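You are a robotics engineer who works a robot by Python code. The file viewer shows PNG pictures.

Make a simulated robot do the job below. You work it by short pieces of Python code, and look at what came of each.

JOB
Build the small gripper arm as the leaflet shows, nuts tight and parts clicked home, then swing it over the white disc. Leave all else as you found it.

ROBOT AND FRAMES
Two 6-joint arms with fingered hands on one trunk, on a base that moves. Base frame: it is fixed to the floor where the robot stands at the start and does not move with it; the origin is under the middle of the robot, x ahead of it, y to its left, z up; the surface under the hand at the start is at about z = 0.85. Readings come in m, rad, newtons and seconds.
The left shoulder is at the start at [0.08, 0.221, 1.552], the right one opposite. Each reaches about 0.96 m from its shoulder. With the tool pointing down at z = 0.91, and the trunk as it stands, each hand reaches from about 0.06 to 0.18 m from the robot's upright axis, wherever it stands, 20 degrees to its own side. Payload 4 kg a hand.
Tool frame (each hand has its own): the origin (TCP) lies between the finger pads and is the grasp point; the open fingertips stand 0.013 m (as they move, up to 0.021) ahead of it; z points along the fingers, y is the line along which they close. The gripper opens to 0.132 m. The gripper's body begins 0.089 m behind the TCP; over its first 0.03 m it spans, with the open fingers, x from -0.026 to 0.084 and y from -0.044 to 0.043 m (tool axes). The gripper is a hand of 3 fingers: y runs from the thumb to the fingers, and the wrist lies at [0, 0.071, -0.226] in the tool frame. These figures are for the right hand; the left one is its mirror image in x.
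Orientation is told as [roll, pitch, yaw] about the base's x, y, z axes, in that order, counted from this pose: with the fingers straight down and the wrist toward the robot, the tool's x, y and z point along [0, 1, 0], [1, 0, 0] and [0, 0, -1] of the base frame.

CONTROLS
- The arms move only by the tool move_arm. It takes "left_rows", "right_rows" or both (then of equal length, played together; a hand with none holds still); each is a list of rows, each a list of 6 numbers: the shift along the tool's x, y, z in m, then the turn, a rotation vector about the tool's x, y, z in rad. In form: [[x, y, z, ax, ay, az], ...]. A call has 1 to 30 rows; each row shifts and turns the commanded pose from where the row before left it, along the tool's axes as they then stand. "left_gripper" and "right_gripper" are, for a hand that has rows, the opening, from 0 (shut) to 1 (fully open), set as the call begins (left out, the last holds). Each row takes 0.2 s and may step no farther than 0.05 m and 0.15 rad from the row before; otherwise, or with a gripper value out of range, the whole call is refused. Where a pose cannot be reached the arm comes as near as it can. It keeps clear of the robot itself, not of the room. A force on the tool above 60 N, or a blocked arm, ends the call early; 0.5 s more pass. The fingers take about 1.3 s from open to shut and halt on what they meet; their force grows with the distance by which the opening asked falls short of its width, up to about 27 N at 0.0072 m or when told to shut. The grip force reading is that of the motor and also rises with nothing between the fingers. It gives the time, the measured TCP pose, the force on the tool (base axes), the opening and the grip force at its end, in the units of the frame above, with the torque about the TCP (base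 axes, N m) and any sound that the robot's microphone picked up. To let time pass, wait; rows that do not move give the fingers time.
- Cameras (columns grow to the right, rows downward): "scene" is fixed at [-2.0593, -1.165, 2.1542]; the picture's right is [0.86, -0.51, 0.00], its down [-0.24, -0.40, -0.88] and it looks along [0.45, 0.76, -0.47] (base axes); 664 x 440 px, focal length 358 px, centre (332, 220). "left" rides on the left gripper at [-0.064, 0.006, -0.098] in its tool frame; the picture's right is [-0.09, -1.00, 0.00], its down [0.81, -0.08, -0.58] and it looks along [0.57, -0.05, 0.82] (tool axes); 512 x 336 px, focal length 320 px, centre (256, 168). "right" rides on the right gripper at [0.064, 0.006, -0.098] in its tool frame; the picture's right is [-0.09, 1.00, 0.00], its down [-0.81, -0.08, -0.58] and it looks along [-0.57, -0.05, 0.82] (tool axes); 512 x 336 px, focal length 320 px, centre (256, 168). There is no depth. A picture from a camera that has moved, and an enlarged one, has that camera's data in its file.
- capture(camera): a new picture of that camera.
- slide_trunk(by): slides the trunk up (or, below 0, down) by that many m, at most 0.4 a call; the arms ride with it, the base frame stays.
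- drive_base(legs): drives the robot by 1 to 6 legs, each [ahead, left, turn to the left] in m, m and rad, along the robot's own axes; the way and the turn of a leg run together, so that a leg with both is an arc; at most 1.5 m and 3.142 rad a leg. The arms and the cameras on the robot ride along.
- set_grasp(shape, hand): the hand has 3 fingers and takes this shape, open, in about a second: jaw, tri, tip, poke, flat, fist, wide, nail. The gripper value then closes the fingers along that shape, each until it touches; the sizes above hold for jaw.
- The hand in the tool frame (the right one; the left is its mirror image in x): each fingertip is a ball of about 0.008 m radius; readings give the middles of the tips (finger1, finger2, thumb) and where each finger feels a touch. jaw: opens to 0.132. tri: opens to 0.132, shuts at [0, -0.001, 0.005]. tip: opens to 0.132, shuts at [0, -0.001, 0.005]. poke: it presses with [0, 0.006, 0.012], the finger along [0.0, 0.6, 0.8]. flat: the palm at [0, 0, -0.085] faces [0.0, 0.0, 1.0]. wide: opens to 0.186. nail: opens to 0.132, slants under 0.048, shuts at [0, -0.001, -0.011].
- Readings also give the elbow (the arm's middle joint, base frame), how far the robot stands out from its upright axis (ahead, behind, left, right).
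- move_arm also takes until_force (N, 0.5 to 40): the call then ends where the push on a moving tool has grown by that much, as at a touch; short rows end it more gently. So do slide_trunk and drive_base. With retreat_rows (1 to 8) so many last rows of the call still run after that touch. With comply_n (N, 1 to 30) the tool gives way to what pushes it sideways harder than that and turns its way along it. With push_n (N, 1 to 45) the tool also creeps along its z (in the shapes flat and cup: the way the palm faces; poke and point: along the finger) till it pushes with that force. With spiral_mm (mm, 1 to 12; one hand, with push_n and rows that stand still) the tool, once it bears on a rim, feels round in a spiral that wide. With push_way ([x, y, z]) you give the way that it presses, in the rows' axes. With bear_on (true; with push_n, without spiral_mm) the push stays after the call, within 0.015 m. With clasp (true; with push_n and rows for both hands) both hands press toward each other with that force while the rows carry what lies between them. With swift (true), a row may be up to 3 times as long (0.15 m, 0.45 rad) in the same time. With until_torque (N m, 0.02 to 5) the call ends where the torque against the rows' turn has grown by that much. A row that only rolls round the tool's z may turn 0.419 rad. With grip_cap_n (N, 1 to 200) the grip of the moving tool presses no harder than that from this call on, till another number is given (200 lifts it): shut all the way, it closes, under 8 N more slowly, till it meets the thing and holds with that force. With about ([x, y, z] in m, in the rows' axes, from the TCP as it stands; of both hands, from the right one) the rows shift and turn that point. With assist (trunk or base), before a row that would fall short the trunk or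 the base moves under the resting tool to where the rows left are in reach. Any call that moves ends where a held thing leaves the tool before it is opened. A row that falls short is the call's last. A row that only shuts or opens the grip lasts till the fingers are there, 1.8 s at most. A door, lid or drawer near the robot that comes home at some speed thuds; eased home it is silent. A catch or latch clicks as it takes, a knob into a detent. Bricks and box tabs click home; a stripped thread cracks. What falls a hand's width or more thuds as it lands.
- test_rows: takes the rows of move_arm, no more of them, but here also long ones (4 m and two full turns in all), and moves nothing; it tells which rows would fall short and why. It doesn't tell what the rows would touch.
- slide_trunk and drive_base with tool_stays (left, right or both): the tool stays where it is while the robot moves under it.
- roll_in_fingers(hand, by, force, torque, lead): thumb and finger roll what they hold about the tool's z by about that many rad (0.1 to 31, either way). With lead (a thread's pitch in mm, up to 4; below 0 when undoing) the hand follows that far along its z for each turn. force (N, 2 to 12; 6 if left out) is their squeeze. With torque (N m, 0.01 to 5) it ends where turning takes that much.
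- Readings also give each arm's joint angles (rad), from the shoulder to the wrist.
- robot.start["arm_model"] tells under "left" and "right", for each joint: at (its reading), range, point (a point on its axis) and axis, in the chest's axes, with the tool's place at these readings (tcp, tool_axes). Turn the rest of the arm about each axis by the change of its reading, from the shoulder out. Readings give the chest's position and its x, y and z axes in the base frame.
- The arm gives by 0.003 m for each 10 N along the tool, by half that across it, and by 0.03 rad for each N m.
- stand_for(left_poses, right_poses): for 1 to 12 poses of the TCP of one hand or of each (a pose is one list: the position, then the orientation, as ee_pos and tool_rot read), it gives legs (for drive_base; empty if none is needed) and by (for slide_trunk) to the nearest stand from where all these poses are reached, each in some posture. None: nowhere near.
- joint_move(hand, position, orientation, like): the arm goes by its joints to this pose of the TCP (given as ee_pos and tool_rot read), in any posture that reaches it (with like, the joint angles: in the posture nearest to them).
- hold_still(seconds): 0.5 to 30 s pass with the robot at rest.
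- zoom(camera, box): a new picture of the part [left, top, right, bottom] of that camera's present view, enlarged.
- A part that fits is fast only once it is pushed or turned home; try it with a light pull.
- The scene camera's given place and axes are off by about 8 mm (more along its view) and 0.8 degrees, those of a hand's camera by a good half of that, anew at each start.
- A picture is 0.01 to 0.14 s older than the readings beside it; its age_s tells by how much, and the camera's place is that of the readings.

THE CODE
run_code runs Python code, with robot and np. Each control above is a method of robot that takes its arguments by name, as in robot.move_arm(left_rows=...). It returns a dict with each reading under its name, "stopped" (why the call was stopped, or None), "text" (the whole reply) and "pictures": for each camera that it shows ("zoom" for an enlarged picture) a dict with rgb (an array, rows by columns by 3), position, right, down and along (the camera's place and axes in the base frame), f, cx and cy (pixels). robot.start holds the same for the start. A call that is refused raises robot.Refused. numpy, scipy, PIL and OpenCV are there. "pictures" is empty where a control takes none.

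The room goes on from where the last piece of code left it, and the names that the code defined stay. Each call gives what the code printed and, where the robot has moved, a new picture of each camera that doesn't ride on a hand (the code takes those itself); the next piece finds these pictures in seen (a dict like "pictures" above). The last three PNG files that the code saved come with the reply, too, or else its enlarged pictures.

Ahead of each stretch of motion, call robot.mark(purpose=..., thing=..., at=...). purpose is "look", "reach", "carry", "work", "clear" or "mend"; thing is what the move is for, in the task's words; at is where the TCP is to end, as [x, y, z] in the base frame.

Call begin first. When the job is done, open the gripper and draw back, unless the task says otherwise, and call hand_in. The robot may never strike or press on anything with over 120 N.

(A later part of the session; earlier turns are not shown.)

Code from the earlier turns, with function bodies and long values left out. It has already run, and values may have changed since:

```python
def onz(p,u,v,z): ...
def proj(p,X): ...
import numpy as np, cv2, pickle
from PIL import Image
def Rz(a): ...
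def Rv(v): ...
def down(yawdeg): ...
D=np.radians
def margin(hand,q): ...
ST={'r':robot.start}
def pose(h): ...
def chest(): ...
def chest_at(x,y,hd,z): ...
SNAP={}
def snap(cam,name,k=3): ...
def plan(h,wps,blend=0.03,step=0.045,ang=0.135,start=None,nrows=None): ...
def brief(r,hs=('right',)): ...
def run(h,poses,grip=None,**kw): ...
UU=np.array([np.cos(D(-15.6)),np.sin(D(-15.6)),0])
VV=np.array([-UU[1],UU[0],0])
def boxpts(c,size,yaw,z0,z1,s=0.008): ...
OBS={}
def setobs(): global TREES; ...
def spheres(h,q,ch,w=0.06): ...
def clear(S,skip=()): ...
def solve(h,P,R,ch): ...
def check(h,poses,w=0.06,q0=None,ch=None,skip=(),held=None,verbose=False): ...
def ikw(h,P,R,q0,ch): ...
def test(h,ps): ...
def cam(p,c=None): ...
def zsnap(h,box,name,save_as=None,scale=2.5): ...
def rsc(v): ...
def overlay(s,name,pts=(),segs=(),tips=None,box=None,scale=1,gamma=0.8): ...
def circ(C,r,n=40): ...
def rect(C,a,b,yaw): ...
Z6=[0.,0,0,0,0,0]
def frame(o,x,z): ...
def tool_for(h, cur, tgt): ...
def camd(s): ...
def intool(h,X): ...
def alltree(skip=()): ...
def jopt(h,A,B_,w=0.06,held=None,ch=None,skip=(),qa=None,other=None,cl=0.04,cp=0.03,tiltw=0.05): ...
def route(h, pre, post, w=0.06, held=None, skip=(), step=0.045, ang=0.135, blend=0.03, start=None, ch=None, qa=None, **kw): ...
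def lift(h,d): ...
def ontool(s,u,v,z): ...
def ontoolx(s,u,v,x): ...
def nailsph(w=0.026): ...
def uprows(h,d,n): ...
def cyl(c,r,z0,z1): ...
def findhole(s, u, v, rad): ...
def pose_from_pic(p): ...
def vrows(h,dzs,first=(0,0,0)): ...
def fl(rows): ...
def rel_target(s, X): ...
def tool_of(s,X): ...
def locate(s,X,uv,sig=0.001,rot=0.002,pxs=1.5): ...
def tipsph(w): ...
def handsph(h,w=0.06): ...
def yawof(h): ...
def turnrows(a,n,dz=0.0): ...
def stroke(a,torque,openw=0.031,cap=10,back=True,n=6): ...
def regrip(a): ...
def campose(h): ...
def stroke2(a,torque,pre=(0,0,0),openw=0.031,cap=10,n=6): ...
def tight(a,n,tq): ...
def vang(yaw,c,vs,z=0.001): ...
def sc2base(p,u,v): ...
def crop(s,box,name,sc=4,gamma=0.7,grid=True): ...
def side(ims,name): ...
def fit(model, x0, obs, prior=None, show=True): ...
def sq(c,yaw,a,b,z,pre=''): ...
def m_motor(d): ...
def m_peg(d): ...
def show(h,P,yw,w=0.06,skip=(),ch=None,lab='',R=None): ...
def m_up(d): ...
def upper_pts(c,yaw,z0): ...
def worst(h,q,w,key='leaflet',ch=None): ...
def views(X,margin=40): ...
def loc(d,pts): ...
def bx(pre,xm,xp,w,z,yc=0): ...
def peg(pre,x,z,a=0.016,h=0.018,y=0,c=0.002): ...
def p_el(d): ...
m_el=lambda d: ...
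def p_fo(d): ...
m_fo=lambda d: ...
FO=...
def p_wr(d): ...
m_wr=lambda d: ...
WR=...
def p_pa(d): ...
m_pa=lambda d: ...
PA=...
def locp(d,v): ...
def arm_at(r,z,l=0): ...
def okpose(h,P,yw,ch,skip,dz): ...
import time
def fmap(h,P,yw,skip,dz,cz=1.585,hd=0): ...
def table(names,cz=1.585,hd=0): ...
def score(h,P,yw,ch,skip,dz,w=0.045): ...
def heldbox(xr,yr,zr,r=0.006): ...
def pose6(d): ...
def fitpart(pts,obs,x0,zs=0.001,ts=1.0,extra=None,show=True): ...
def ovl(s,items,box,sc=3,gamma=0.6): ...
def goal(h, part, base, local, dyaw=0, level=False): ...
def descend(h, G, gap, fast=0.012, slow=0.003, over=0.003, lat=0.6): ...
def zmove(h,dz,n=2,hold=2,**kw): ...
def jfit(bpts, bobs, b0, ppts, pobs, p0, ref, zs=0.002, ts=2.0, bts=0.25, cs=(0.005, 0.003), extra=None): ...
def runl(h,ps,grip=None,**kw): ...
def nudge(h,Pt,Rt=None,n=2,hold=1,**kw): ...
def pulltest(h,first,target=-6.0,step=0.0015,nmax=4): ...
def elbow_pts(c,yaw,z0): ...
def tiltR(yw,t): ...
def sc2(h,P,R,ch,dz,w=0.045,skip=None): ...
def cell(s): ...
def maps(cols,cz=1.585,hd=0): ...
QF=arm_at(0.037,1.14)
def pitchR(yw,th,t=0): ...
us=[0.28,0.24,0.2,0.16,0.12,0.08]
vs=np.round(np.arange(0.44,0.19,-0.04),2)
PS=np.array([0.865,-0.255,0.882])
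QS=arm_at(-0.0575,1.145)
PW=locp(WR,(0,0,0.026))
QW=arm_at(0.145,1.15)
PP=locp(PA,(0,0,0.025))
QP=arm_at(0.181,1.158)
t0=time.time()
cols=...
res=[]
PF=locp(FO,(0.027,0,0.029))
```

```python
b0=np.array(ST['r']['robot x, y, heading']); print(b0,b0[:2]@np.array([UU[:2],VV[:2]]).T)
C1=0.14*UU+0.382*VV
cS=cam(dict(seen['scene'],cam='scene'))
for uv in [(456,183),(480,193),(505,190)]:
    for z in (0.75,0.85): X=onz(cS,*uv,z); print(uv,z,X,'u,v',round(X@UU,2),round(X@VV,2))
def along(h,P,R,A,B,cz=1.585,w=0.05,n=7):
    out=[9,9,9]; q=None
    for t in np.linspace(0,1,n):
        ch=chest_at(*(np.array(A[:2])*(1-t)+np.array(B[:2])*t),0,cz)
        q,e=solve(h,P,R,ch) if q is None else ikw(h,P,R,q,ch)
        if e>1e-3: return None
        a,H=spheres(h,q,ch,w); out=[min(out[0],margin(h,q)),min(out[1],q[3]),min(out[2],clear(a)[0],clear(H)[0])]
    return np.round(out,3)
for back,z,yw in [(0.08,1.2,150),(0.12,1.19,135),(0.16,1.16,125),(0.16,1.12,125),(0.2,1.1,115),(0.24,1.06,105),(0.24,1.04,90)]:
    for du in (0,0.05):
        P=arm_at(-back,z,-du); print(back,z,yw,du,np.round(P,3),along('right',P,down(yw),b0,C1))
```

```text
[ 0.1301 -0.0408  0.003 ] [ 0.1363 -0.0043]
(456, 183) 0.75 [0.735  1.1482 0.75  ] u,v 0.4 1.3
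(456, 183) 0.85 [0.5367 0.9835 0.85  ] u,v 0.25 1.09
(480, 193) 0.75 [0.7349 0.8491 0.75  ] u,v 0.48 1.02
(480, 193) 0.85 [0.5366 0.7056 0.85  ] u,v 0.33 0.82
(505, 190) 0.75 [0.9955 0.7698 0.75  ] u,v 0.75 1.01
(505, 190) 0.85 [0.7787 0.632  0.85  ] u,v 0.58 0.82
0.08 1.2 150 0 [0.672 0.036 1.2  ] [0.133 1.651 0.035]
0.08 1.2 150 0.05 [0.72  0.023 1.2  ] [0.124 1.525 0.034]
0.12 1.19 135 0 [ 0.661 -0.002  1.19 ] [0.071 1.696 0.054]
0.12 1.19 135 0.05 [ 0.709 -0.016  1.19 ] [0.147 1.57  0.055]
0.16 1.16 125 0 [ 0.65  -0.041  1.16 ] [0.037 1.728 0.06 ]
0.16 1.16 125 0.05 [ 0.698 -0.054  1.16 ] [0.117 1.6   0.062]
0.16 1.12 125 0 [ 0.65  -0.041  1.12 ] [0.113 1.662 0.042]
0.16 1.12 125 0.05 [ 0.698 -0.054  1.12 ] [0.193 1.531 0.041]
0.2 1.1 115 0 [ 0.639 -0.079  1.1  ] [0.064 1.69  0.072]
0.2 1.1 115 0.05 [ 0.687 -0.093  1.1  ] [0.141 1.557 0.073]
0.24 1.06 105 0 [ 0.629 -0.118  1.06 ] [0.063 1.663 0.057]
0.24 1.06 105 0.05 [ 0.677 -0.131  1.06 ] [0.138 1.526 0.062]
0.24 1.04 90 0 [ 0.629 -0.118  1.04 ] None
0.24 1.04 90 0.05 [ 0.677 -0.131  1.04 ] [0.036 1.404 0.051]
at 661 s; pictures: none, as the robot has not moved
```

```python
P,R=pose('right'); Wp=arm_at(-0.18,1.12,-0.05)
robot.mark(purpose='clear',thing='elbow',at=[float(x) for x in Wp])
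ps=[(P-[0,0,0.001],R),(P+[0,0,0.008],R),(P+[0,0,0.028],down(164.6))]
ps+=plan('right',[(arm_at(-0.035,1.2),down(163)),(arm_at(-0.12,1.18,-0.025),down(145)),(Wp,down(125))],start=ps[-1],step=0.04)
check('right',ps,0.052,verbose=True); test('right',ps); print(along('right',Wp,down(125),b0,C1))
r=run('right',ps,grip=0.052/0.132)
assert not r['stopped']
snap('right','R33')
```

```text
0 [0.6884 0.0966 1.1528] [-0.74  0.54  0.    1.44 -0.57 -1.56 -2.25] m0.44 c0.003 elbow e0.0000
1 [0.6884 0.0966 1.1618] [-0.74  0.54  0.    1.46 -0.57 -1.58 -2.27] m0.43 c0.004 elbow e0.0000
2 [0.6884 0.0966 1.1818] [-0.74  0.56  0.    1.49 -0.58 -1.62 -2.29] m0.38 c0.013 elbow e0.0000
3 [0.6854 0.0793 1.1935] [-0.73  0.55  0.    1.55 -0.59 -1.68 -2.3 ] m0.33 c0.021 elbow e0.0000
4 [0.6846 0.0432 1.1918] [-0.68  0.5   0.    1.62 -0.62 -1.73 -2.26] m0.27 c0.023 elbow e0.0000
5 [0.685  0.0086 1.1834] [-0.64  0.46  0.    1.66 -0.65 -1.77 -2.2 ] m0.23 c0.041 elbow e0.0000
6 [ 0.6866 -0.0203  1.1687] [-0.6   0.43  0.    1.67 -0.68 -1.8  -2.13] m0.21 c0.043 elbow e0.0000
7 [ 0.6893 -0.0436  1.1477] [-0.56  0.4   0.    1.65 -0.7  -1.81 -2.04] m0.20 c0.050 elbow e0.0000
8 [ 0.6917 -0.0631  1.1296] [-0.53  0.38  0.    1.62 -0.71 -1.81 -1.96] m0.19 c0.056 elbow e0.0000
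9 [ 0.6929 -0.0734  1.12  ] [-0.51  0.37  0.    1.6  -0.72 -1.82 -1.91] m0.19 c0.060 elbow e0.0000
right: 10 rows, ikerr 0.0000, margin 0.19 @9, clear 0.003 elbow @0, dq 0.09
  test: every row is in reach
[0.194 1.589 0.06 ]
  > right joints allow a turn about the tool's z of: [0.349, -1.222]
 t=663.8 right pos [0.6944, -0.0709, 1.1198] rpy [  0.1  -0.1 124.9] F [0.1, 0.7, -0.3] M [0.02, 0.0, 0.01] w 0.0519 gf 0.1
at 664 s; pictures: scene, R33.png
```

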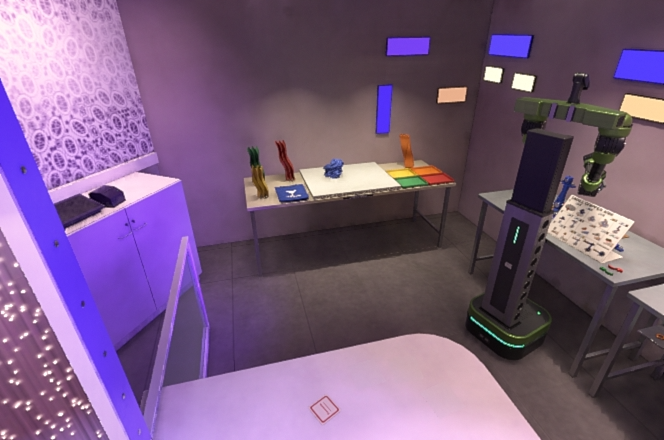

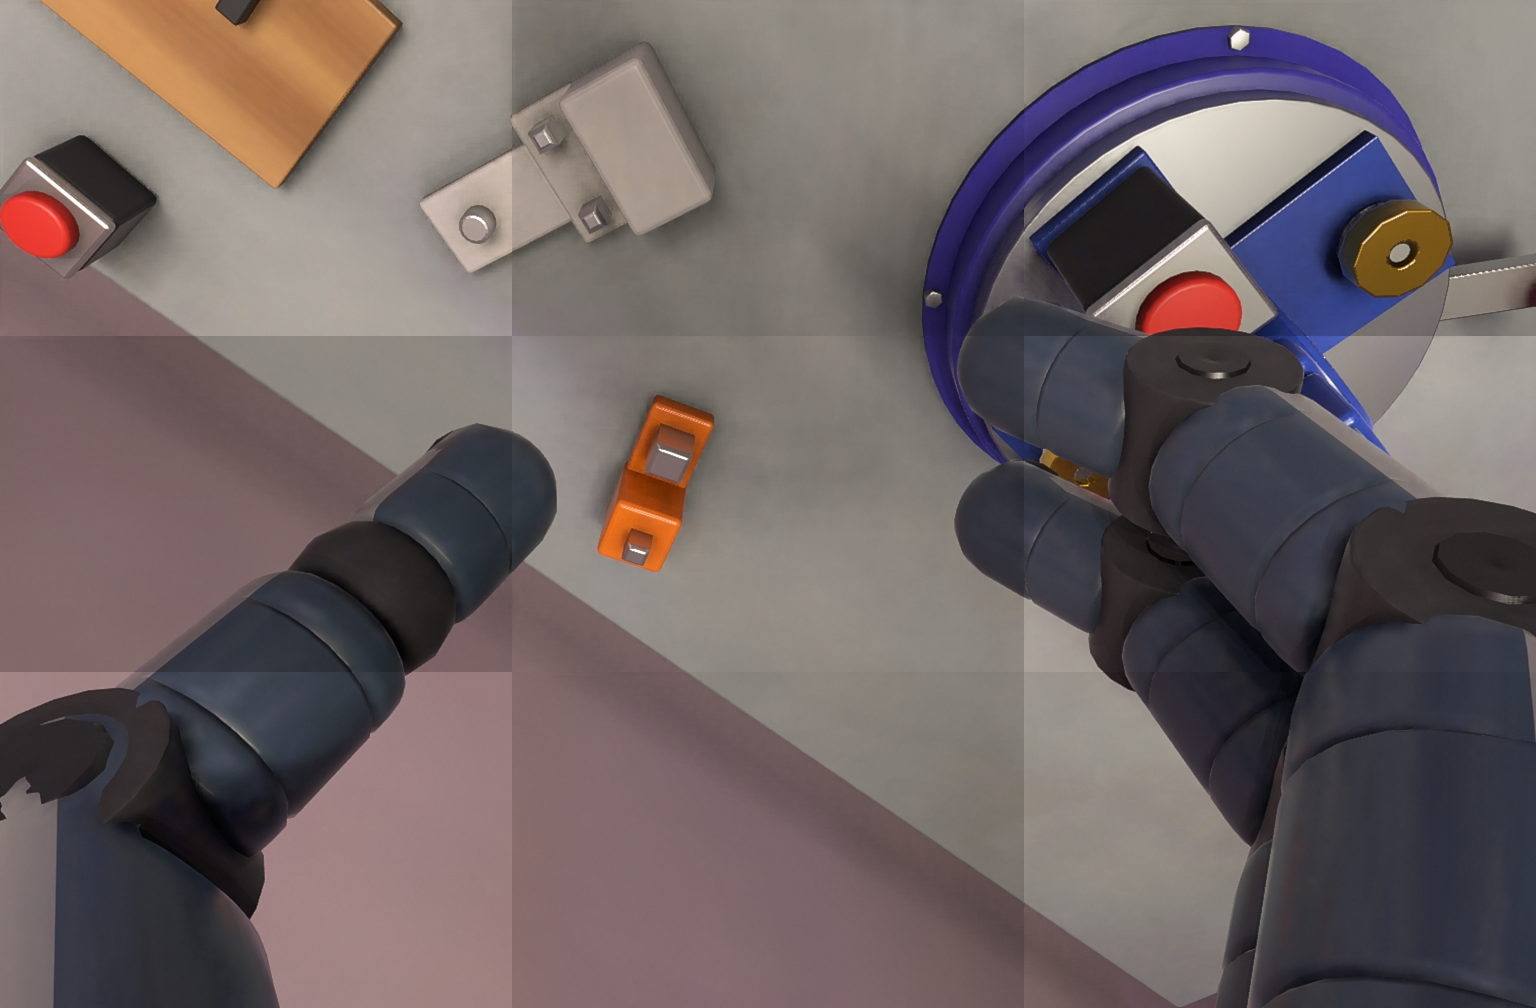

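```python
def drive_to(X,hd=0.0,**kw):
    b=np.array(ST['r']['robot x, y, heading']); d=Rz(-b[2])@np.r_[np.array(X[:2])-b[:2],0]
    r=robot.drive_base(legs=[[float(d[0]),float(d[1]),float(hd-b[2]) if abs(hd-b[2])>0.02 else 0.0]],**kw); brief(r,('left','right'))
    b=np.array(r['robot x, y, heading']); print('base',b,'u,v',b[:2]@np.array([UU[:2],VV[:2]]).T,'chest',r['chest position']); return r
robot.mark(purpose='reach',thing='forearm',at=[float(x) for x in PF])
r=drive_to(C1,tool_stays='right')
snap('left','L12');
```

```text
t=671.9 left pos [0.836, 0.6579, 1.0818] rpy [  0.1  -0.2 150.6] F [0.5, -0.1, -0.6] M [0.0, 0.04, 0.02] w 0.132 gf 0.1
 t=671.9 right pos [0.7, -0.0666, 1.119] rpy [  0.1  -0.1 125.6] F [-0.1, -0.3, -0.6] M [0.01, -0.01, 0.0] w 0.0519 gf 0.2
base [0.2436 0.3303 0.017 ] u,v [0.1458 0.3836] chest [0.2427, 0.3292, 1.5846]
at 672 s; pictures: scene, L12.png
```

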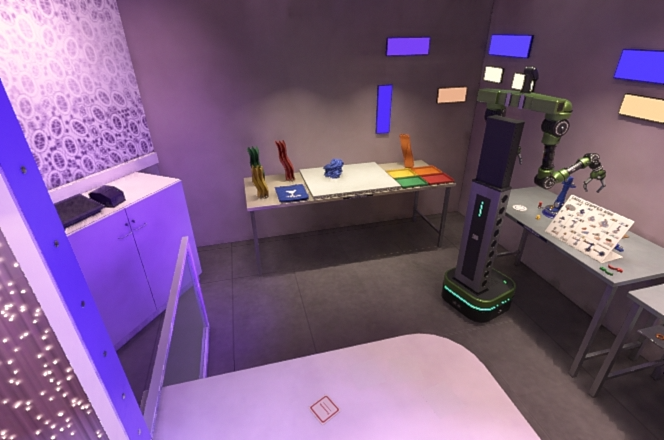

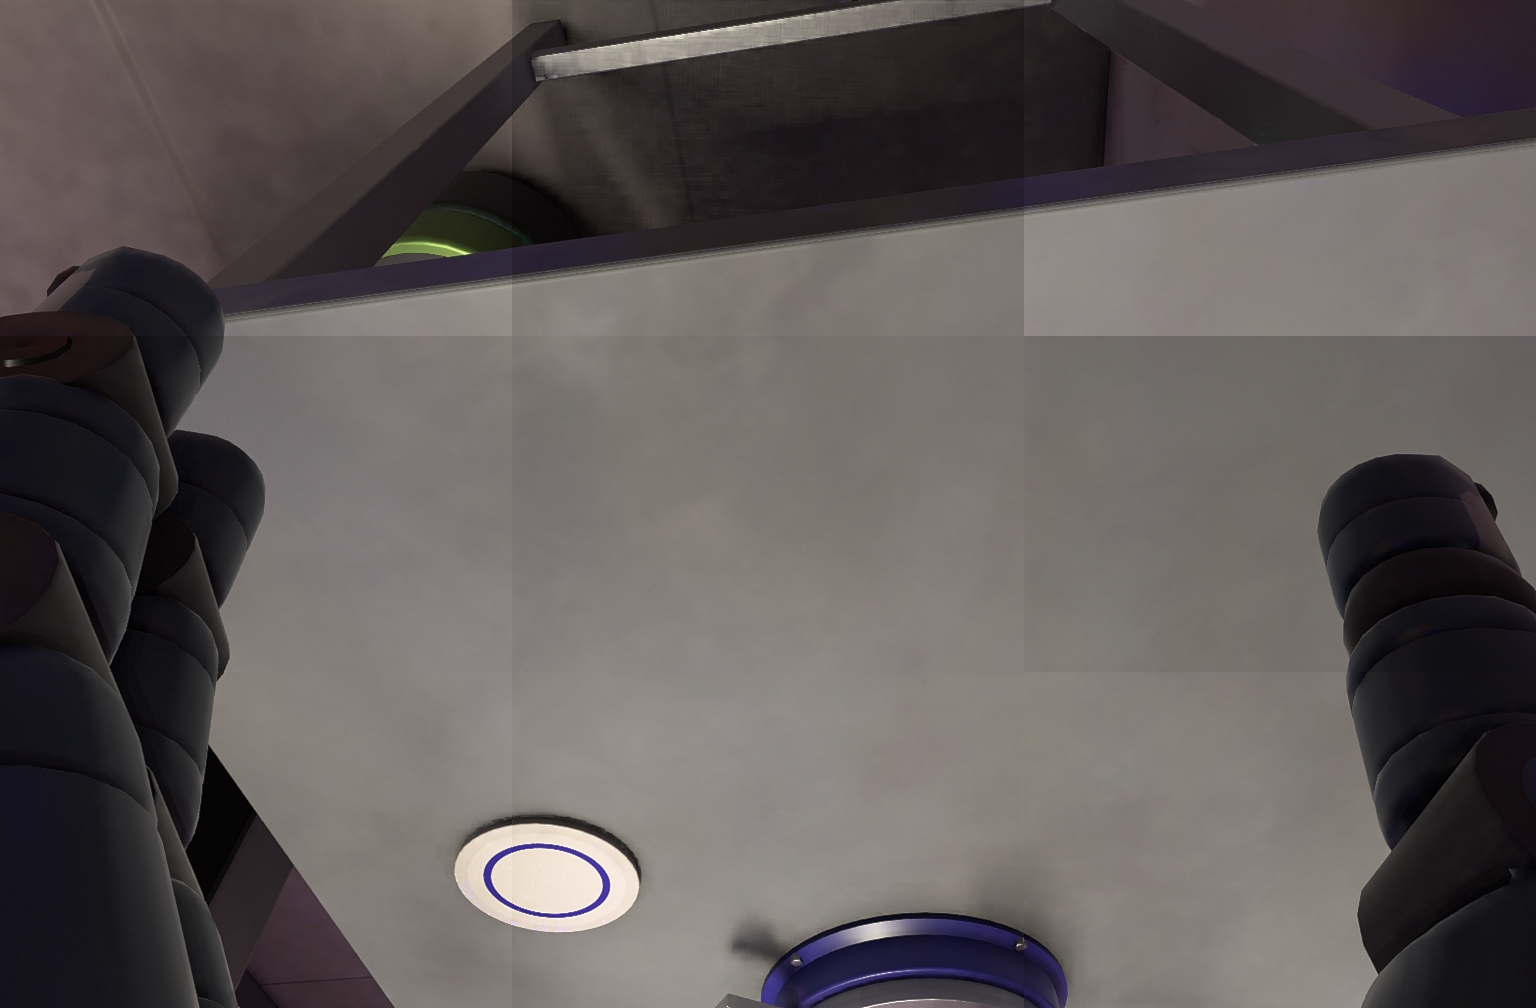

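```python
acc=0;N=8
for i in range(N):
    box=[572+0.13*i,222+0.07*i,572+0.13*i+55,222+0.07*i+36.5]
    z=robot.zoom(camera='scene',box=box)['pictures']['zoom']
    src=np.float32([((u-332)*z['f']/358+z['cx']-0.5,(v-220)*z['f']/358+z['cy']-0.5) for u,v in [(571.758,194.697),(635.057,221.695),(601.829,263.064),(545.341,231.248)]])
    Hh_=cv2.getPerspectiveTransform(src,np.float32([[0,0],[1500,0],[1500,1060],[0,1060]]))
    T=np.array([[2.5,0,-880*2.5],[0,2.5,-720*2.5],[0,0,1]])@Hh_
    acc=acc+cv2.warpPerspective(z['rgb'].astype(np.float32),T,(1500,800),flags=cv2.INTER_CUBIC)
im=acc/N; sh_=np.clip(im+1.0*(im-cv2.GaussianBlur(im,(0,0),6)),0,255)
PLAN=im
Image.fromarray((255*(sh_/255)**0.8).astype(np.uint8)).save('a.png')
```

```text
at 672 s; pictures: a.png
```

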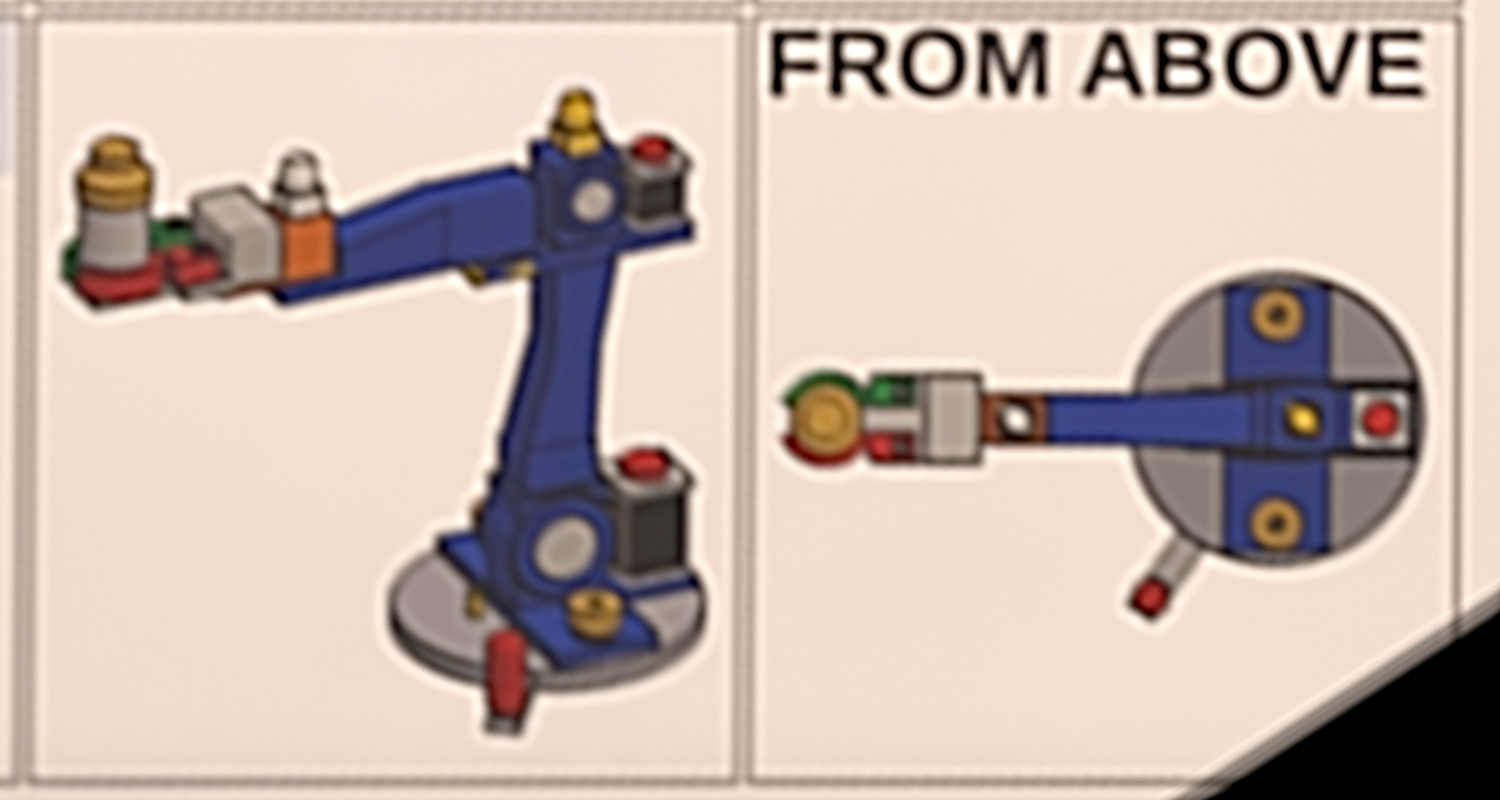

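```python
PF=locp(FO,(0.021,0,0.029)); HF=PF+[0,0,0.036]; yf=FO['yaw']+90
for dz in (0,0.018,0.036): print(sc2('right',PF+[0,0,dz],down(yf),chest(),(0,),0.048,('fore',)))
ps=route('right',[],[(HF+0.012*UU+[0,0,0.016],down(yf+3)),(HF,down(yf))],w=0.048,ang=0.14,cl=0.05)
q=check('right',ps,0.048,verbose=True); test('right',ps)
```

```text
[np.float64(0.2937695247687995), np.float64(0.6421889135687243), np.float64(0.022709178111898154)]
[np.float64(0.21226021513225746), np.float64(0.7779156198363164), np.float64(0.022356740441130153)]
[np.float64(0.1437671751960239), np.float64(0.885230876899539), np.float64(0.024553670097498988)]
0 [ 0.6961 -0.0755  1.1152] [ 0.37  0.01  0.    2.07 -0.41 -1.51 -2.57] m0.44 c0.060 elbow e0.0000
1 [ 0.6911 -0.0909  1.1079] [ 0.4   0.02  0.    2.04 -0.47 -1.54 -2.47] m0.47 c0.072 elbow e0.0000
2 [ 0.6885 -0.1072  1.099 ] [ 0.42  0.05  0.    1.98 -0.52 -1.56 -2.38] m0.45 c0.082 leaflet e0.0000
3 [ 0.6877 -0.1246  1.0889] [ 0.45  0.08  0.    1.92 -0.57 -1.58 -2.28] m0.42 c0.073 leaflet e0.0000
4 [ 0.688  -0.1428  1.0778] [ 0.48  0.11  0.    1.84 -0.61 -1.61 -2.18] m0.40 c0.064 leaflet e0.0000
5 [ 0.6888 -0.1618  1.0662] [ 0.51  0.16  0.    1.75 -0.64 -1.63 -2.08] m0.37 c0.056 leaflet e0.0000
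6 [ 0.6893 -0.1812  1.0544] [ 0.54  0.21  0.    1.65 -0.67 -1.66 -1.98] m0.35 c0.050 leaflet e0.0000
7 [ 0.6888 -0.2006  1.0426] [ 0.58  0.26  0.    1.55 -0.68 -1.68 -1.87] m0.32 c0.049 leaflet e0.0000
8 [ 0.6866 -0.2193  1.0312] [ 0.61  0.31  0.    1.44 -0.69 -1.71 -1.77] m0.30 c0.051 leaflet e0.0000
9 [ 0.6823 -0.2369  1.0202] [ 0.65  0.35  0.    1.34 -0.7  -1.73 -1.66] m0.27 c0.055 leaflet e0.0000
10 [ 0.6757 -0.2528  1.0095] [ 0.68  0.4   0.    1.24 -0.69 -1.76 -1.55] m0.25 c0.058 leaflet e0.0000
11 [ 0.6667 -0.2665  0.999 ] [ 0.72  0.43  0.    1.15 -0.68 -1.78 -1.44] m0.23 c0.061 leaflet e0.0000
12 [ 0.6556 -0.2778  0.9884] [ 0.75  0.46  0.    1.07 -0.66 -1.8  -1.33] m0.20 c0.061 leaflet e0.0000
13 [ 0.6425 -0.2863  0.9776] [ 0.79  0.48  0.    1.01 -0.63 -1.82 -1.22] m0.18 c0.060 leaflet e0.0000
14 [ 0.6279 -0.2921  0.9663] [ 0.82  0.49  0.    0.96 -0.6  -1.84 -1.11] m0.16 c0.056 leaflet e0.0000
15 [ 0.612  -0.295   0.9544] [ 0.86  0.49  0.    0.93 -0.56 -1.86 -0.99] m0.15 c0.049 leaflet e0.0000
16 [ 0.5952 -0.295   0.9421] [ 0.89  0.47  0.    0.92 -0.52 -1.88 -0.88] m0.13 c0.041 fore e0.0000
17 [ 0.5791 -0.2926  0.9283] [ 0.92  0.45  0.    0.91 -0.48 -1.88 -0.78] m0.13 c0.028 fore e0.0000
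18 [ 0.5684 -0.2899  0.915 ] [ 0.94  0.44  0.    0.89 -0.46 -1.86 -0.73] m0.14 c0.018 fore e0.0000
right: 19 rows, ikerr 0.0000, margin 0.13 @17, clear 0.018 fore @18, dq 0.11
  test: every row is in reach
at 672 s; pictures: scene
```

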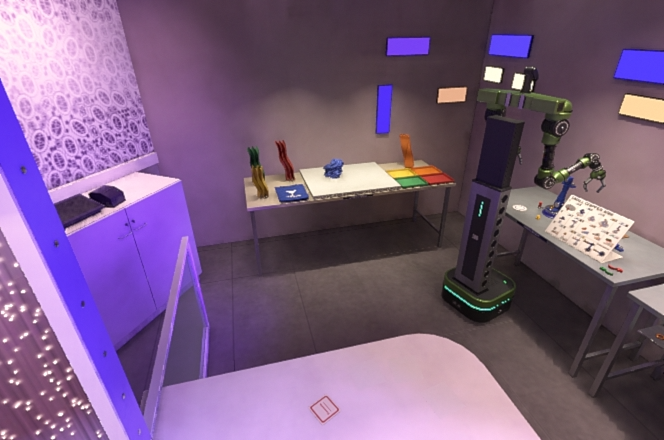

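```python
worst('right',q,0.048); worst('right',solve('right',PF,down(yf),chest())[0],0.048)
ps=route('right',[],[(HF+0.016*UU+[0,0,0.018],down(yf+3)),(HF+0.003*UU+[0,0,0.002],down(yf))],w=0.048,ang=0.14,cl=0.05)
check('right',ps,0.048); test('right',ps)
r=run('right',ps,grip=0.048/0.132)
snap('right','R34');
```

```text
arm 0.0246 tool [ 0.1291 -0.0822 -0.274 ] 0.050875
    hand 0.0558 tool [ 0.    -0.032  0.004] 0.009
    arm 0.0227 tool [ 0.1132 -0.0641 -0.3004] 0.050312499999999996
    hand 0.0274 tool [ 0.    -0.032  0.004] 0.009
right: 19 rows, ikerr 0.0000, margin 0.12 @17, clear 0.019 fore @18, dq 0.11
  test: every row is in reach
  > right joints allow a turn about the tool's z of: [3.84, -2.094]
 t=677.0 right pos [0.5711, -0.2897, 0.917] rpy [ -0.2   0.1 -11.6] F [0.3, -0.2, -1.0] M [0.0, -0.01, -0.02] w 0.0467 gf 0.0
at 677 s; pictures: scene, R34.png
```

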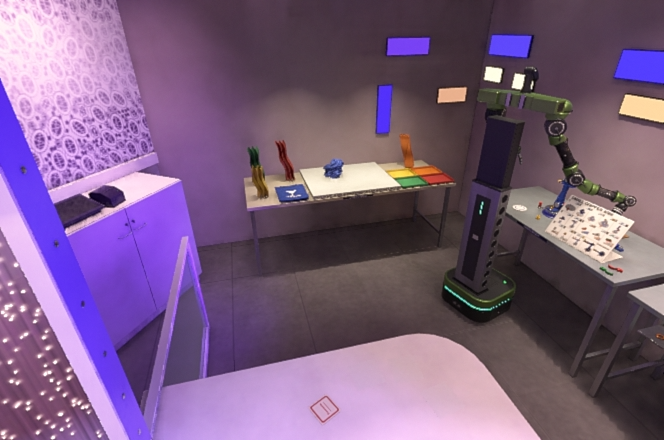

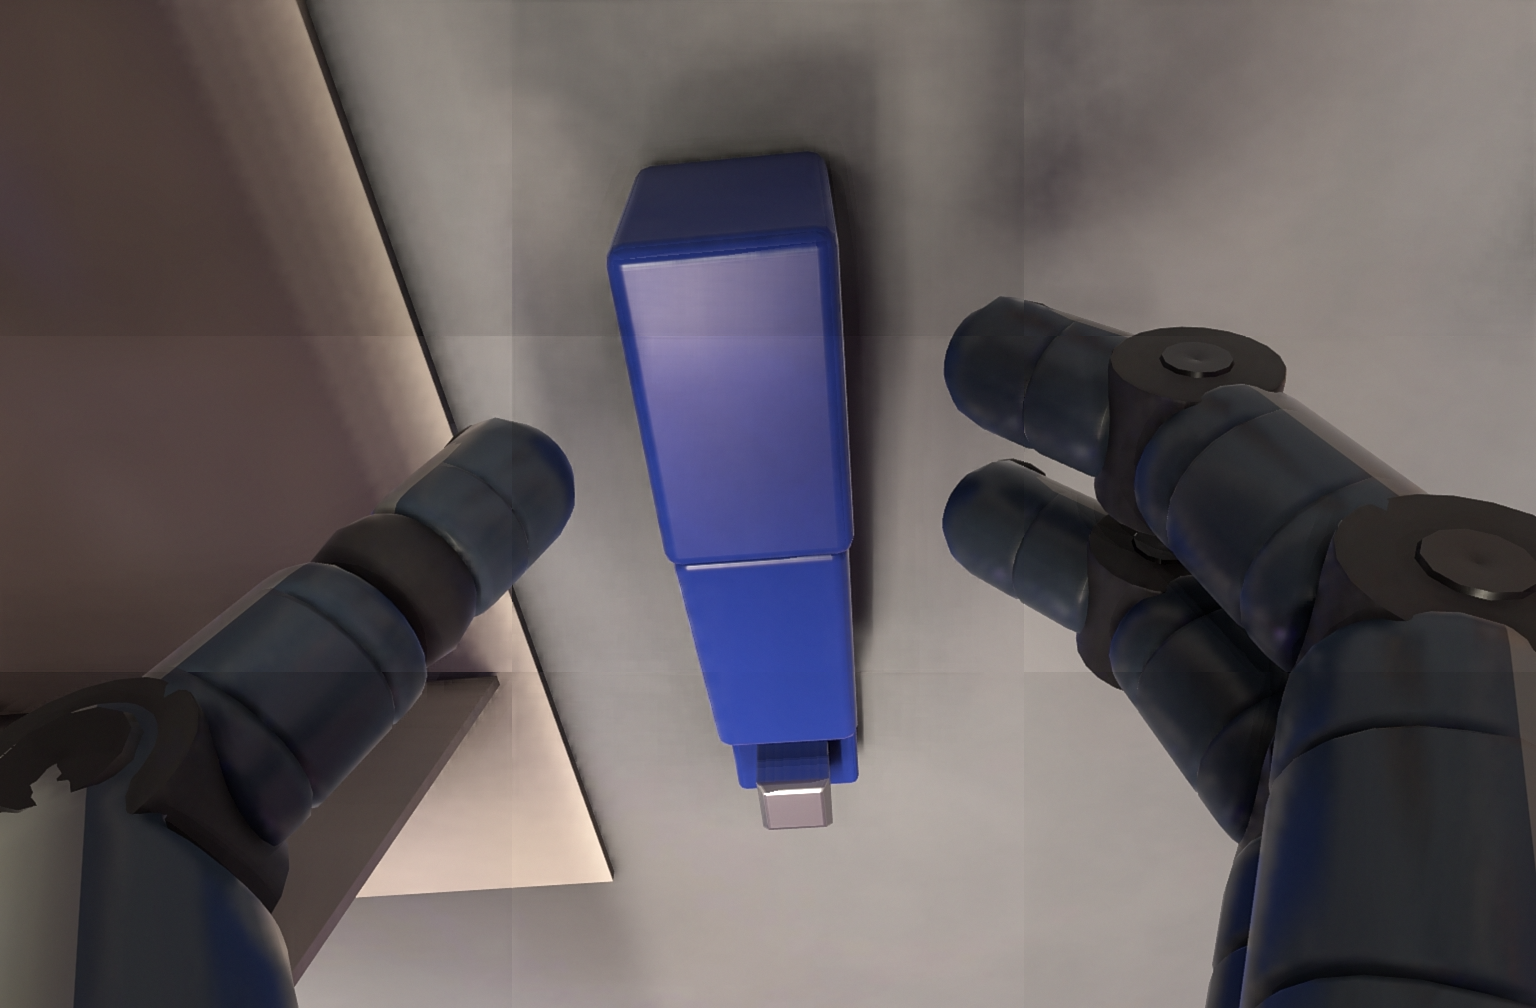

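```python
ob=[('R0',n+'S',u,v) for n,u,v in [('bmm',488,491),('bmp',572,499),('tmm',462,554),('tmp',553,561),('tpm',472,666),('tpp',556,672),('epm',493,747),('epp',561,752),('ppm',504,771),('ppp',569,775),('ftmm',512,776),('ftmp',541,778),('ftpp',541,794),('ftpm',513,792)]]
o34=[('R34',n,u,v) for n,u,v in [('bmm',640,168),('bmp',826,151),('tmm',606,251),('tmp',837,230),('tpm',667,565),('tpp',853,552),('epm',720,745),('epp',857,738),('ppm',739,790),('ppp',859,783),('ftmm',765,797),('ftmp',821,793),('ftpp',822,827),('ftpm',769,829)]]
FO=fit(m_fo,dict(FO),ob+o34,{'z0':(0.85,0.0007),'ph':(0.011,0.0005),'h2':(0.0262,0.0007)})
P_FO=p_fo(FO)
Rg=down(FO['yaw']+90); G=locp(FO,(0.021,0,0)); G[2]=FO['z0']+0.029
ps=plan('right',[(G+[0,0,0.022],Rg),(G,Rg)],blend=0.008,step=0.012)
check('right',ps,0.047,skip=('fore',)); test('right',ps)
r=run('right',ps)
snap('right','R35');
```

```text
{'x': '0.5751(0.0001)', 'y': '-0.2694(0.0002)', 'yaw': '-101.86(0.05)', 'z0': '0.8510(0.0007)', 'l1': '0.0549(0.0003)', 'w': '0.0312(0.0002)', 'h': '0.0375(0.0004)', 'l2': '0.1150(0.0010)', 'w2': '0.0294(0.0003)', 'h2': '0.0257(0.0007)', 'l3': '0.1491(0.0009)', 'ph': '0.0110(0.0005)', 'xf': '0.1346(0.0009)', 'dx': '-0.0021(0.0002)', 'dy': '0.0004(0.0002)'}
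  res [0.8 0.4 1.4 0.4 0.9 0.7 1.4 0.6 0.4 1.2 0.5 0.9 1.3 1.2 2.  1.  0.4 1.3 1.  0.5 0.6 0.5 0.5 1.3 1.2 0.7 1.5 1.6]
right: 5 rows, ikerr 0.0000, margin 0.16 @0, clear 0.024 leaflet @2, dq 0.06
  test: every row is in reach
  > right joints allow a turn about the tool's z of: [3.84, -2.269]
 t=678.5 right pos [0.5721, -0.2897, 0.8814] rpy [  0.3   0.  -12.3] F [-0.6, 0.2, 0.3] M [0.02, 0.01, 0.04] w 0.0467 gf 0.2
at 679 s; pictures: scene, R35.png
```

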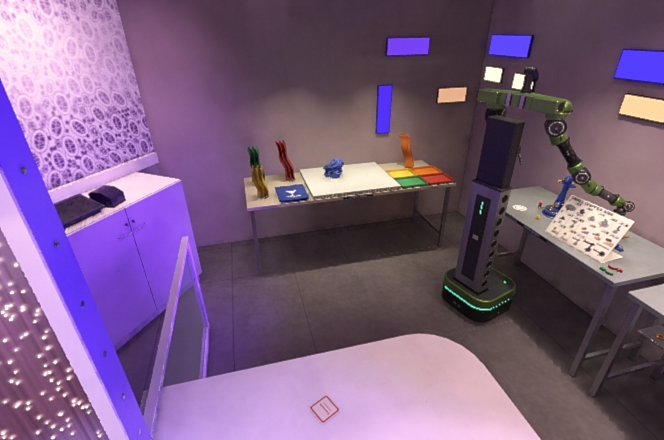

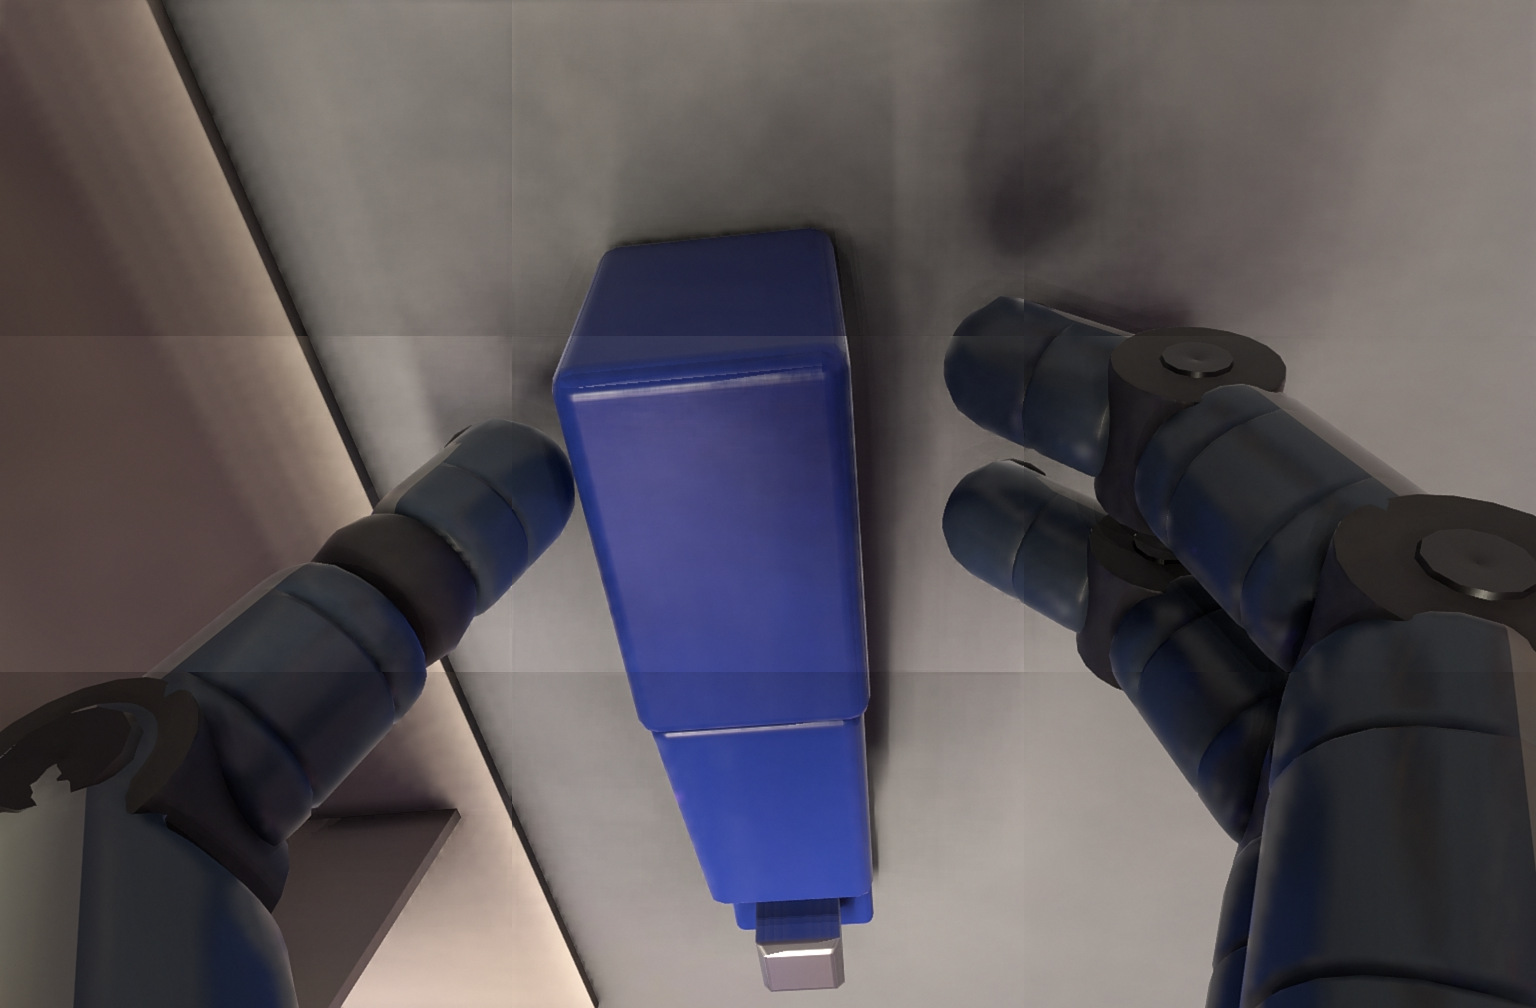

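```python
o35=[('R35',n,u,v) for n,u,v in [('bmm',606,248),('bmp',833,227),('tmm',551,378),('tmp',850,349),('tpm',642,733),('tpp',871,716),('epm',714,905),('epp',873,896),('ppm',737,931),('ppp',874,923),('ftmm',765,956),('ftmp',833,952),('ftpp',833,989),('ftpm',770,991)]]
fo=fitpart(P_FO,o35,dict(x=FO['x'],y=FO['y'],z=FO['z0'],yaw=FO['yaw']),ts=0.2)
o,R=pose6(fo); t=intool('right',o+R@[0.021,0,0.024]); print(t)
d=[float(np.clip(t[0],-0.003,0.003)),float(np.clip(t[1],-0.003,0.003)),0.001,0,0,float(-D(fo['yaw']+90-yawof('right')))]; print(d)
r=brief(robot.move_arm(right_rows=[d,Z6,Z6],right_gripper=0.0,grip_cap_n=200)); print(r['right_fingertips'])
snap('right','R36');
```

```text
{'ta': '0.01(0.09)', 'tb': '-0.18(0.15)', 'x': '0.5743(0.0001)', 'y': '-0.2691(0.0001)', 'z': '0.8511(0.0002)', 'yaw': '-101.92(0.05)'}
  res [2.  1.  1.1 2.2 2.1 1.  2.6 1.4 0.2 1.4 2.8 3.9 1.5 3. ]
[-0.0004 -0.0022  0.0063]
[-0.00043973489448561335, -0.002168116977607483, 0.001, 0, 0, -0.0058866750325383506]
  > right joints allow a turn about the tool's z of: [3.84, -2.269]
 t=679.7 right pos [0.5699, -0.2899, 0.8795] rpy [  0.2   0.  -11.7] F [-0.3, 0.1, 0.4] M [0.03, 0.05, -0.03] w 0.0289 gf 26.7
    {'right_mean force': [0.11, 0.16, 0.22], 'right_touch': [[0.012, 0.0159, 0.0058], [-0.0115, 0.0161, 0.005], [-0.0001, -0.0161, 0.004]]}
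[[0.0121, 0.0219, 0.0049], [-0.0122, 0.0222, 0.0054], [-0.0002, -0.0226, 0.0045]]
at 680 s; pictures: scene, R36.png
```

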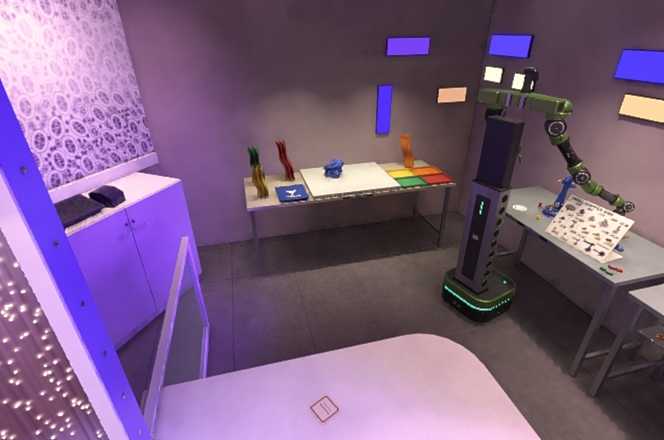

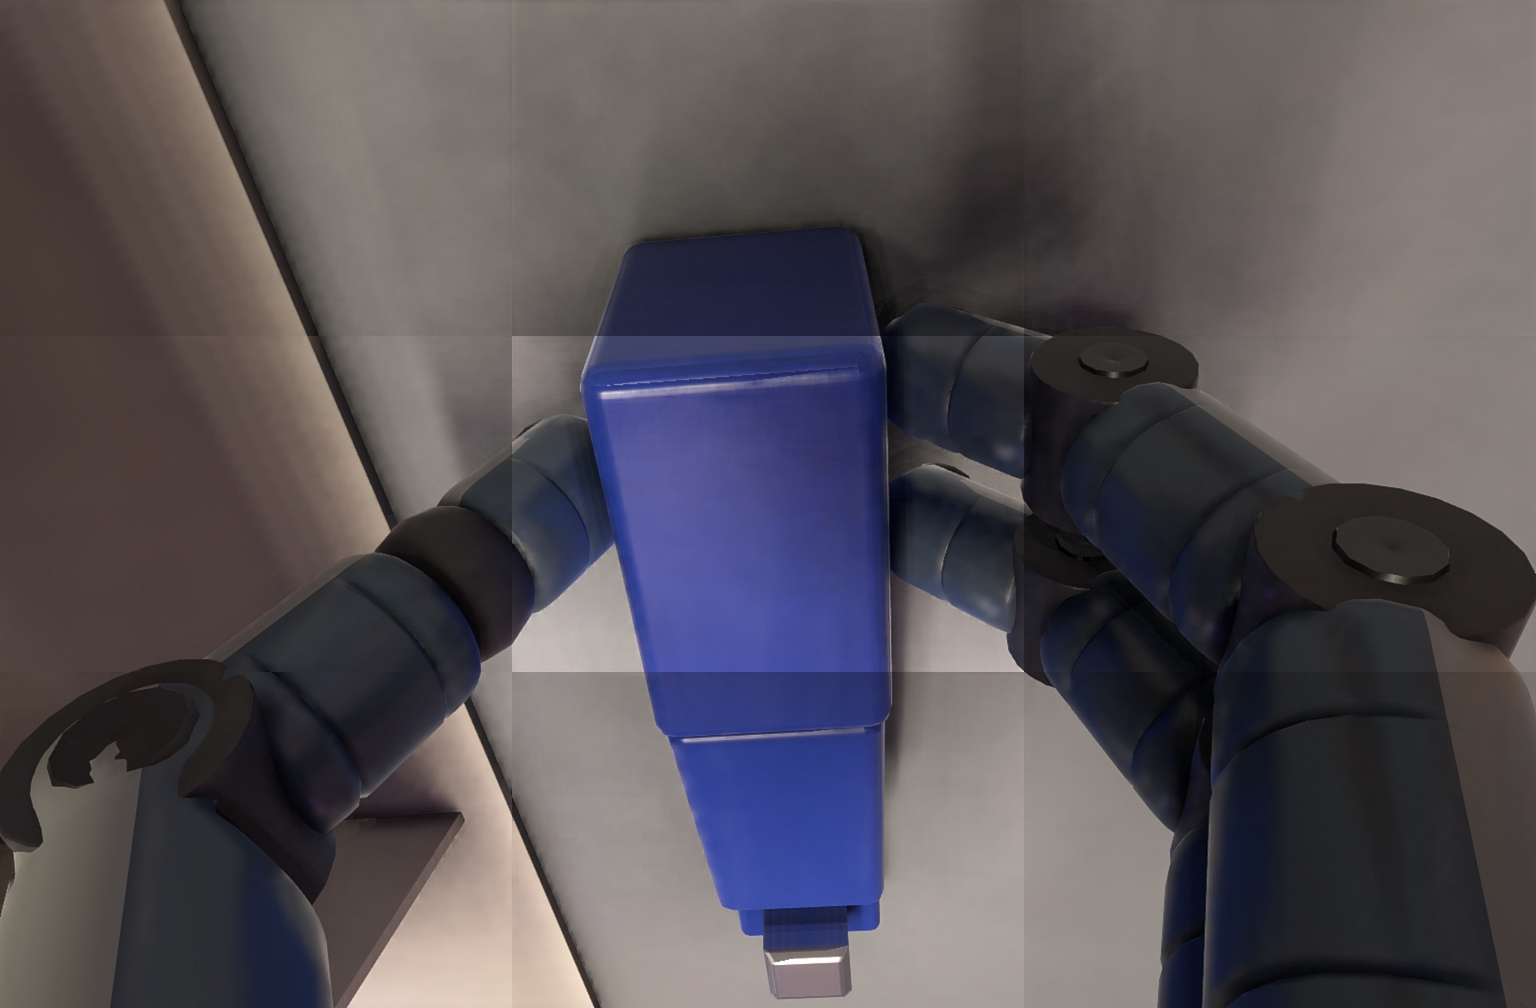

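```python
OBS.pop('fore',None); setobs()
held=heldbox((-0.129,0.021),(-0.016,0.016),(-0.009,0.029))
P,R=pose('right'); Hh=arm_at(0.0365+0.008,1.178)
ps=route('right',[(P+[0,0,0.025]+0.004*UU,R)],[(arm_at(0.03,1.185,-0.10),down(150)),(arm_at(0.055,1.182,-0.04),down(162)),(Hh,down(164.6))],w=0.029,held=held,step=0.042,ang=0.14,cl=0.05,cp=0.04,tiltw=0.04)
q=check('right',ps,0.029,held=held,verbose=True); test('right',ps); print([round(np.degrees(np.arccos(min(1,-p[1][2,2])))) for p in ps])
```

```text
0 [ 0.5777 -0.2892  0.9016] [ 0.92  0.49  0.    0.76 -0.45 -1.8  -0.71] m0.21 c0.029 leaflet e0.0000
1 [ 0.6005 -0.2819  0.9219] [ 0.86  0.5   0.    0.81 -0.5  -1.84 -0.81] m0.17 c0.041 leaflet e0.0000
2 [ 0.6226 -0.2723  0.9358] [ 0.81  0.51  0.    0.84 -0.54 -1.85 -0.91] m0.15 c0.044 lid e0.0000
3 [ 0.6443 -0.2605  0.9491] [ 0.75  0.51  0.    0.87 -0.58 -1.86 -1.01] m0.15 c0.046 lid e0.0000
4 [ 0.6649 -0.2467  0.9616] [ 0.7   0.5   0.    0.92 -0.61 -1.86 -1.11] m0.15 c0.055 lid e0.0000
5 [ 0.6841 -0.231   0.9736] [ 0.64  0.48  0.    0.98 -0.64 -1.86 -1.22] m0.15 c0.068 lid e0.0000
6 [ 0.7015 -0.2138  0.9851] [ 0.59  0.46  0.    1.05 -0.67 -1.85 -1.32] m0.16 c0.069 leaflet e0.0000
7 [ 0.7169 -0.1952  0.9965] [ 0.54  0.44  0.    1.13 -0.68 -1.83 -1.42] m0.18 c0.066 smotor e0.0000
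8 [ 0.7301 -0.1756  1.008 ] [ 0.49  0.41  0.    1.21 -0.7  -1.81 -1.51] m0.19 c0.068 smotor e0.0000
9 [ 0.7412 -0.1552  1.0198] [ 0.44  0.38  0.    1.3  -0.7  -1.79 -1.61] m0.21 c0.069 leaflet e0.0000
10 [ 0.7503 -0.1342  1.0322] [ 0.39  0.34  0.    1.38 -0.7  -1.77 -1.7 ] m0.24 c0.071 leaflet e0.0000
11 [ 0.7576 -0.1128  1.0452] [ 0.34  0.31  0.    1.47 -0.7  -1.75 -1.8 ] m0.26 c0.069 elbow e0.0000
12 [ 0.7633 -0.0911  1.0588] [ 0.3   0.28  0.    1.56 -0.69 -1.73 -1.89] m0.28 c0.063 elbow e0.0000
13 [ 0.7678 -0.0691  1.073 ] [ 0.25  0.25  0.    1.64 -0.68 -1.7  -1.98] m0.30 c0.061 elbow e0.0000
14 [ 0.7714 -0.047   1.0878] [ 0.21  0.22  0.    1.72 -0.65 -1.68 -2.07] m0.32 c0.063 elbow e0.0000
15 [ 0.7744 -0.0245  1.1028] [ 0.16  0.2   0.    1.79 -0.63 -1.66 -2.16] m0.34 c0.059 elbow e0.0000
16 [ 0.7774 -0.0017  1.1179] [ 0.12  0.19  0.    1.86 -0.6  -1.65 -2.25] m0.36 c0.054 elbow e0.0000
17 [0.7805 0.0216 1.1328] [ 0.08  0.18  0.    1.91 -0.56 -1.64 -2.34] m0.37 c0.043 elbow e0.0000
18 [0.7841 0.0454 1.1474] [ 0.03  0.18  0.    1.95 -0.52 -1.63 -2.43] m0.38 c0.038 elbow e0.0000
19 [0.7885 0.0701 1.1615] [-0.01  0.19  0.    1.99 -0.48 -1.63 -2.52] m0.38 c0.039 elbow e0.0000
20 [0.7937 0.0955 1.175 ] [-0.06  0.22  0.    2.   -0.43 -1.64 -2.6 ] m0.37 c0.043 elbow e0.0000
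21 [0.7865 0.1216 1.1832] [-0.1   0.21  0.    2.05 -0.38 -1.64 -2.68] m0.32 c0.042 elbow e0.0000
22 [0.7565 0.1457 1.1824] [-0.16  0.13  0.    2.14 -0.33 -1.65 -2.74] m0.26 c0.027 elbow e0.0000
23 [0.7239 0.1559 1.1798] [-0.19  0.05  0.    2.24 -0.31 -1.65 -2.78] m0.22 c0.019 elbow e0.0000
24 [0.7057 0.1562 1.178 ] [-0.2   0.    0.    2.29 -0.3  -1.65 -2.79] m0.22 c0.016 elbow e0.0000
right: 25 rows, ikerr 0.0000, margin 0.15 @4, clear 0.016 elbow @24, dq 0.15
  test: every row is in reach
[1, 2, 4, 5, 5, 6, 6, 6, 6, 5, 5, 4, 3, 3, 2, 1, 0, 0, 0, 1, 0, 0, 0, 0, 0]
at 680 s; pictures: scene
```

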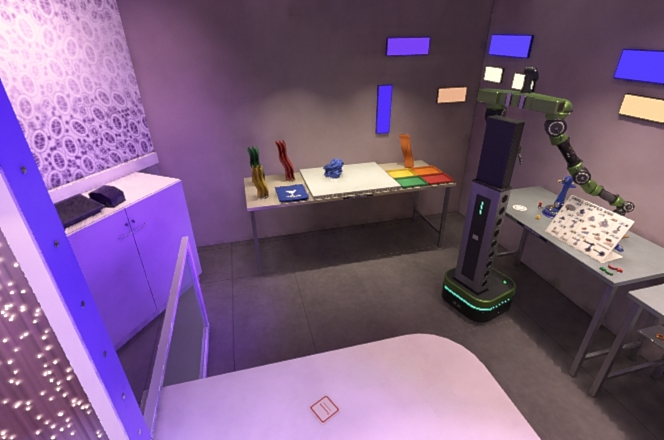

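```python
robot.mark(purpose='carry',thing='forearm',at=[float(x) for x in arm_at(0.0365,1.142)])
r=run('right',ps)
snap('right','R37')
def scz(X,name,file=None,half=40):
    u,v=proj(cam(dict(seen['scene'],cam='scene')),np.array(X)); u=min(u,664-half); return zsnap('scene',[u-half,v-half*0.6626,u+half,v+half*0.6626],name,file,2)
scz(arm_at(0.06,1.13),'S2');
```

```text
> right joints allow a turn about the tool's z of: [0.873, -0.175]
 t=686.1 right pos [0.7052, 0.1571, 1.1763] rpy [  0.3   0.1 164.2] F [-0.6, 0.1, -1.1] M [-0.06, 0.03, 0.0] w 0.0292 gf 27.2
    {'right_touch': [[0.0127, 0.0167, 0.0051], [-0.0109, 0.0171, 0.0052], [-0.0003, -0.015, 0.0022]]}
at 686 s; pictures: scene, R37.png, S2.png
```

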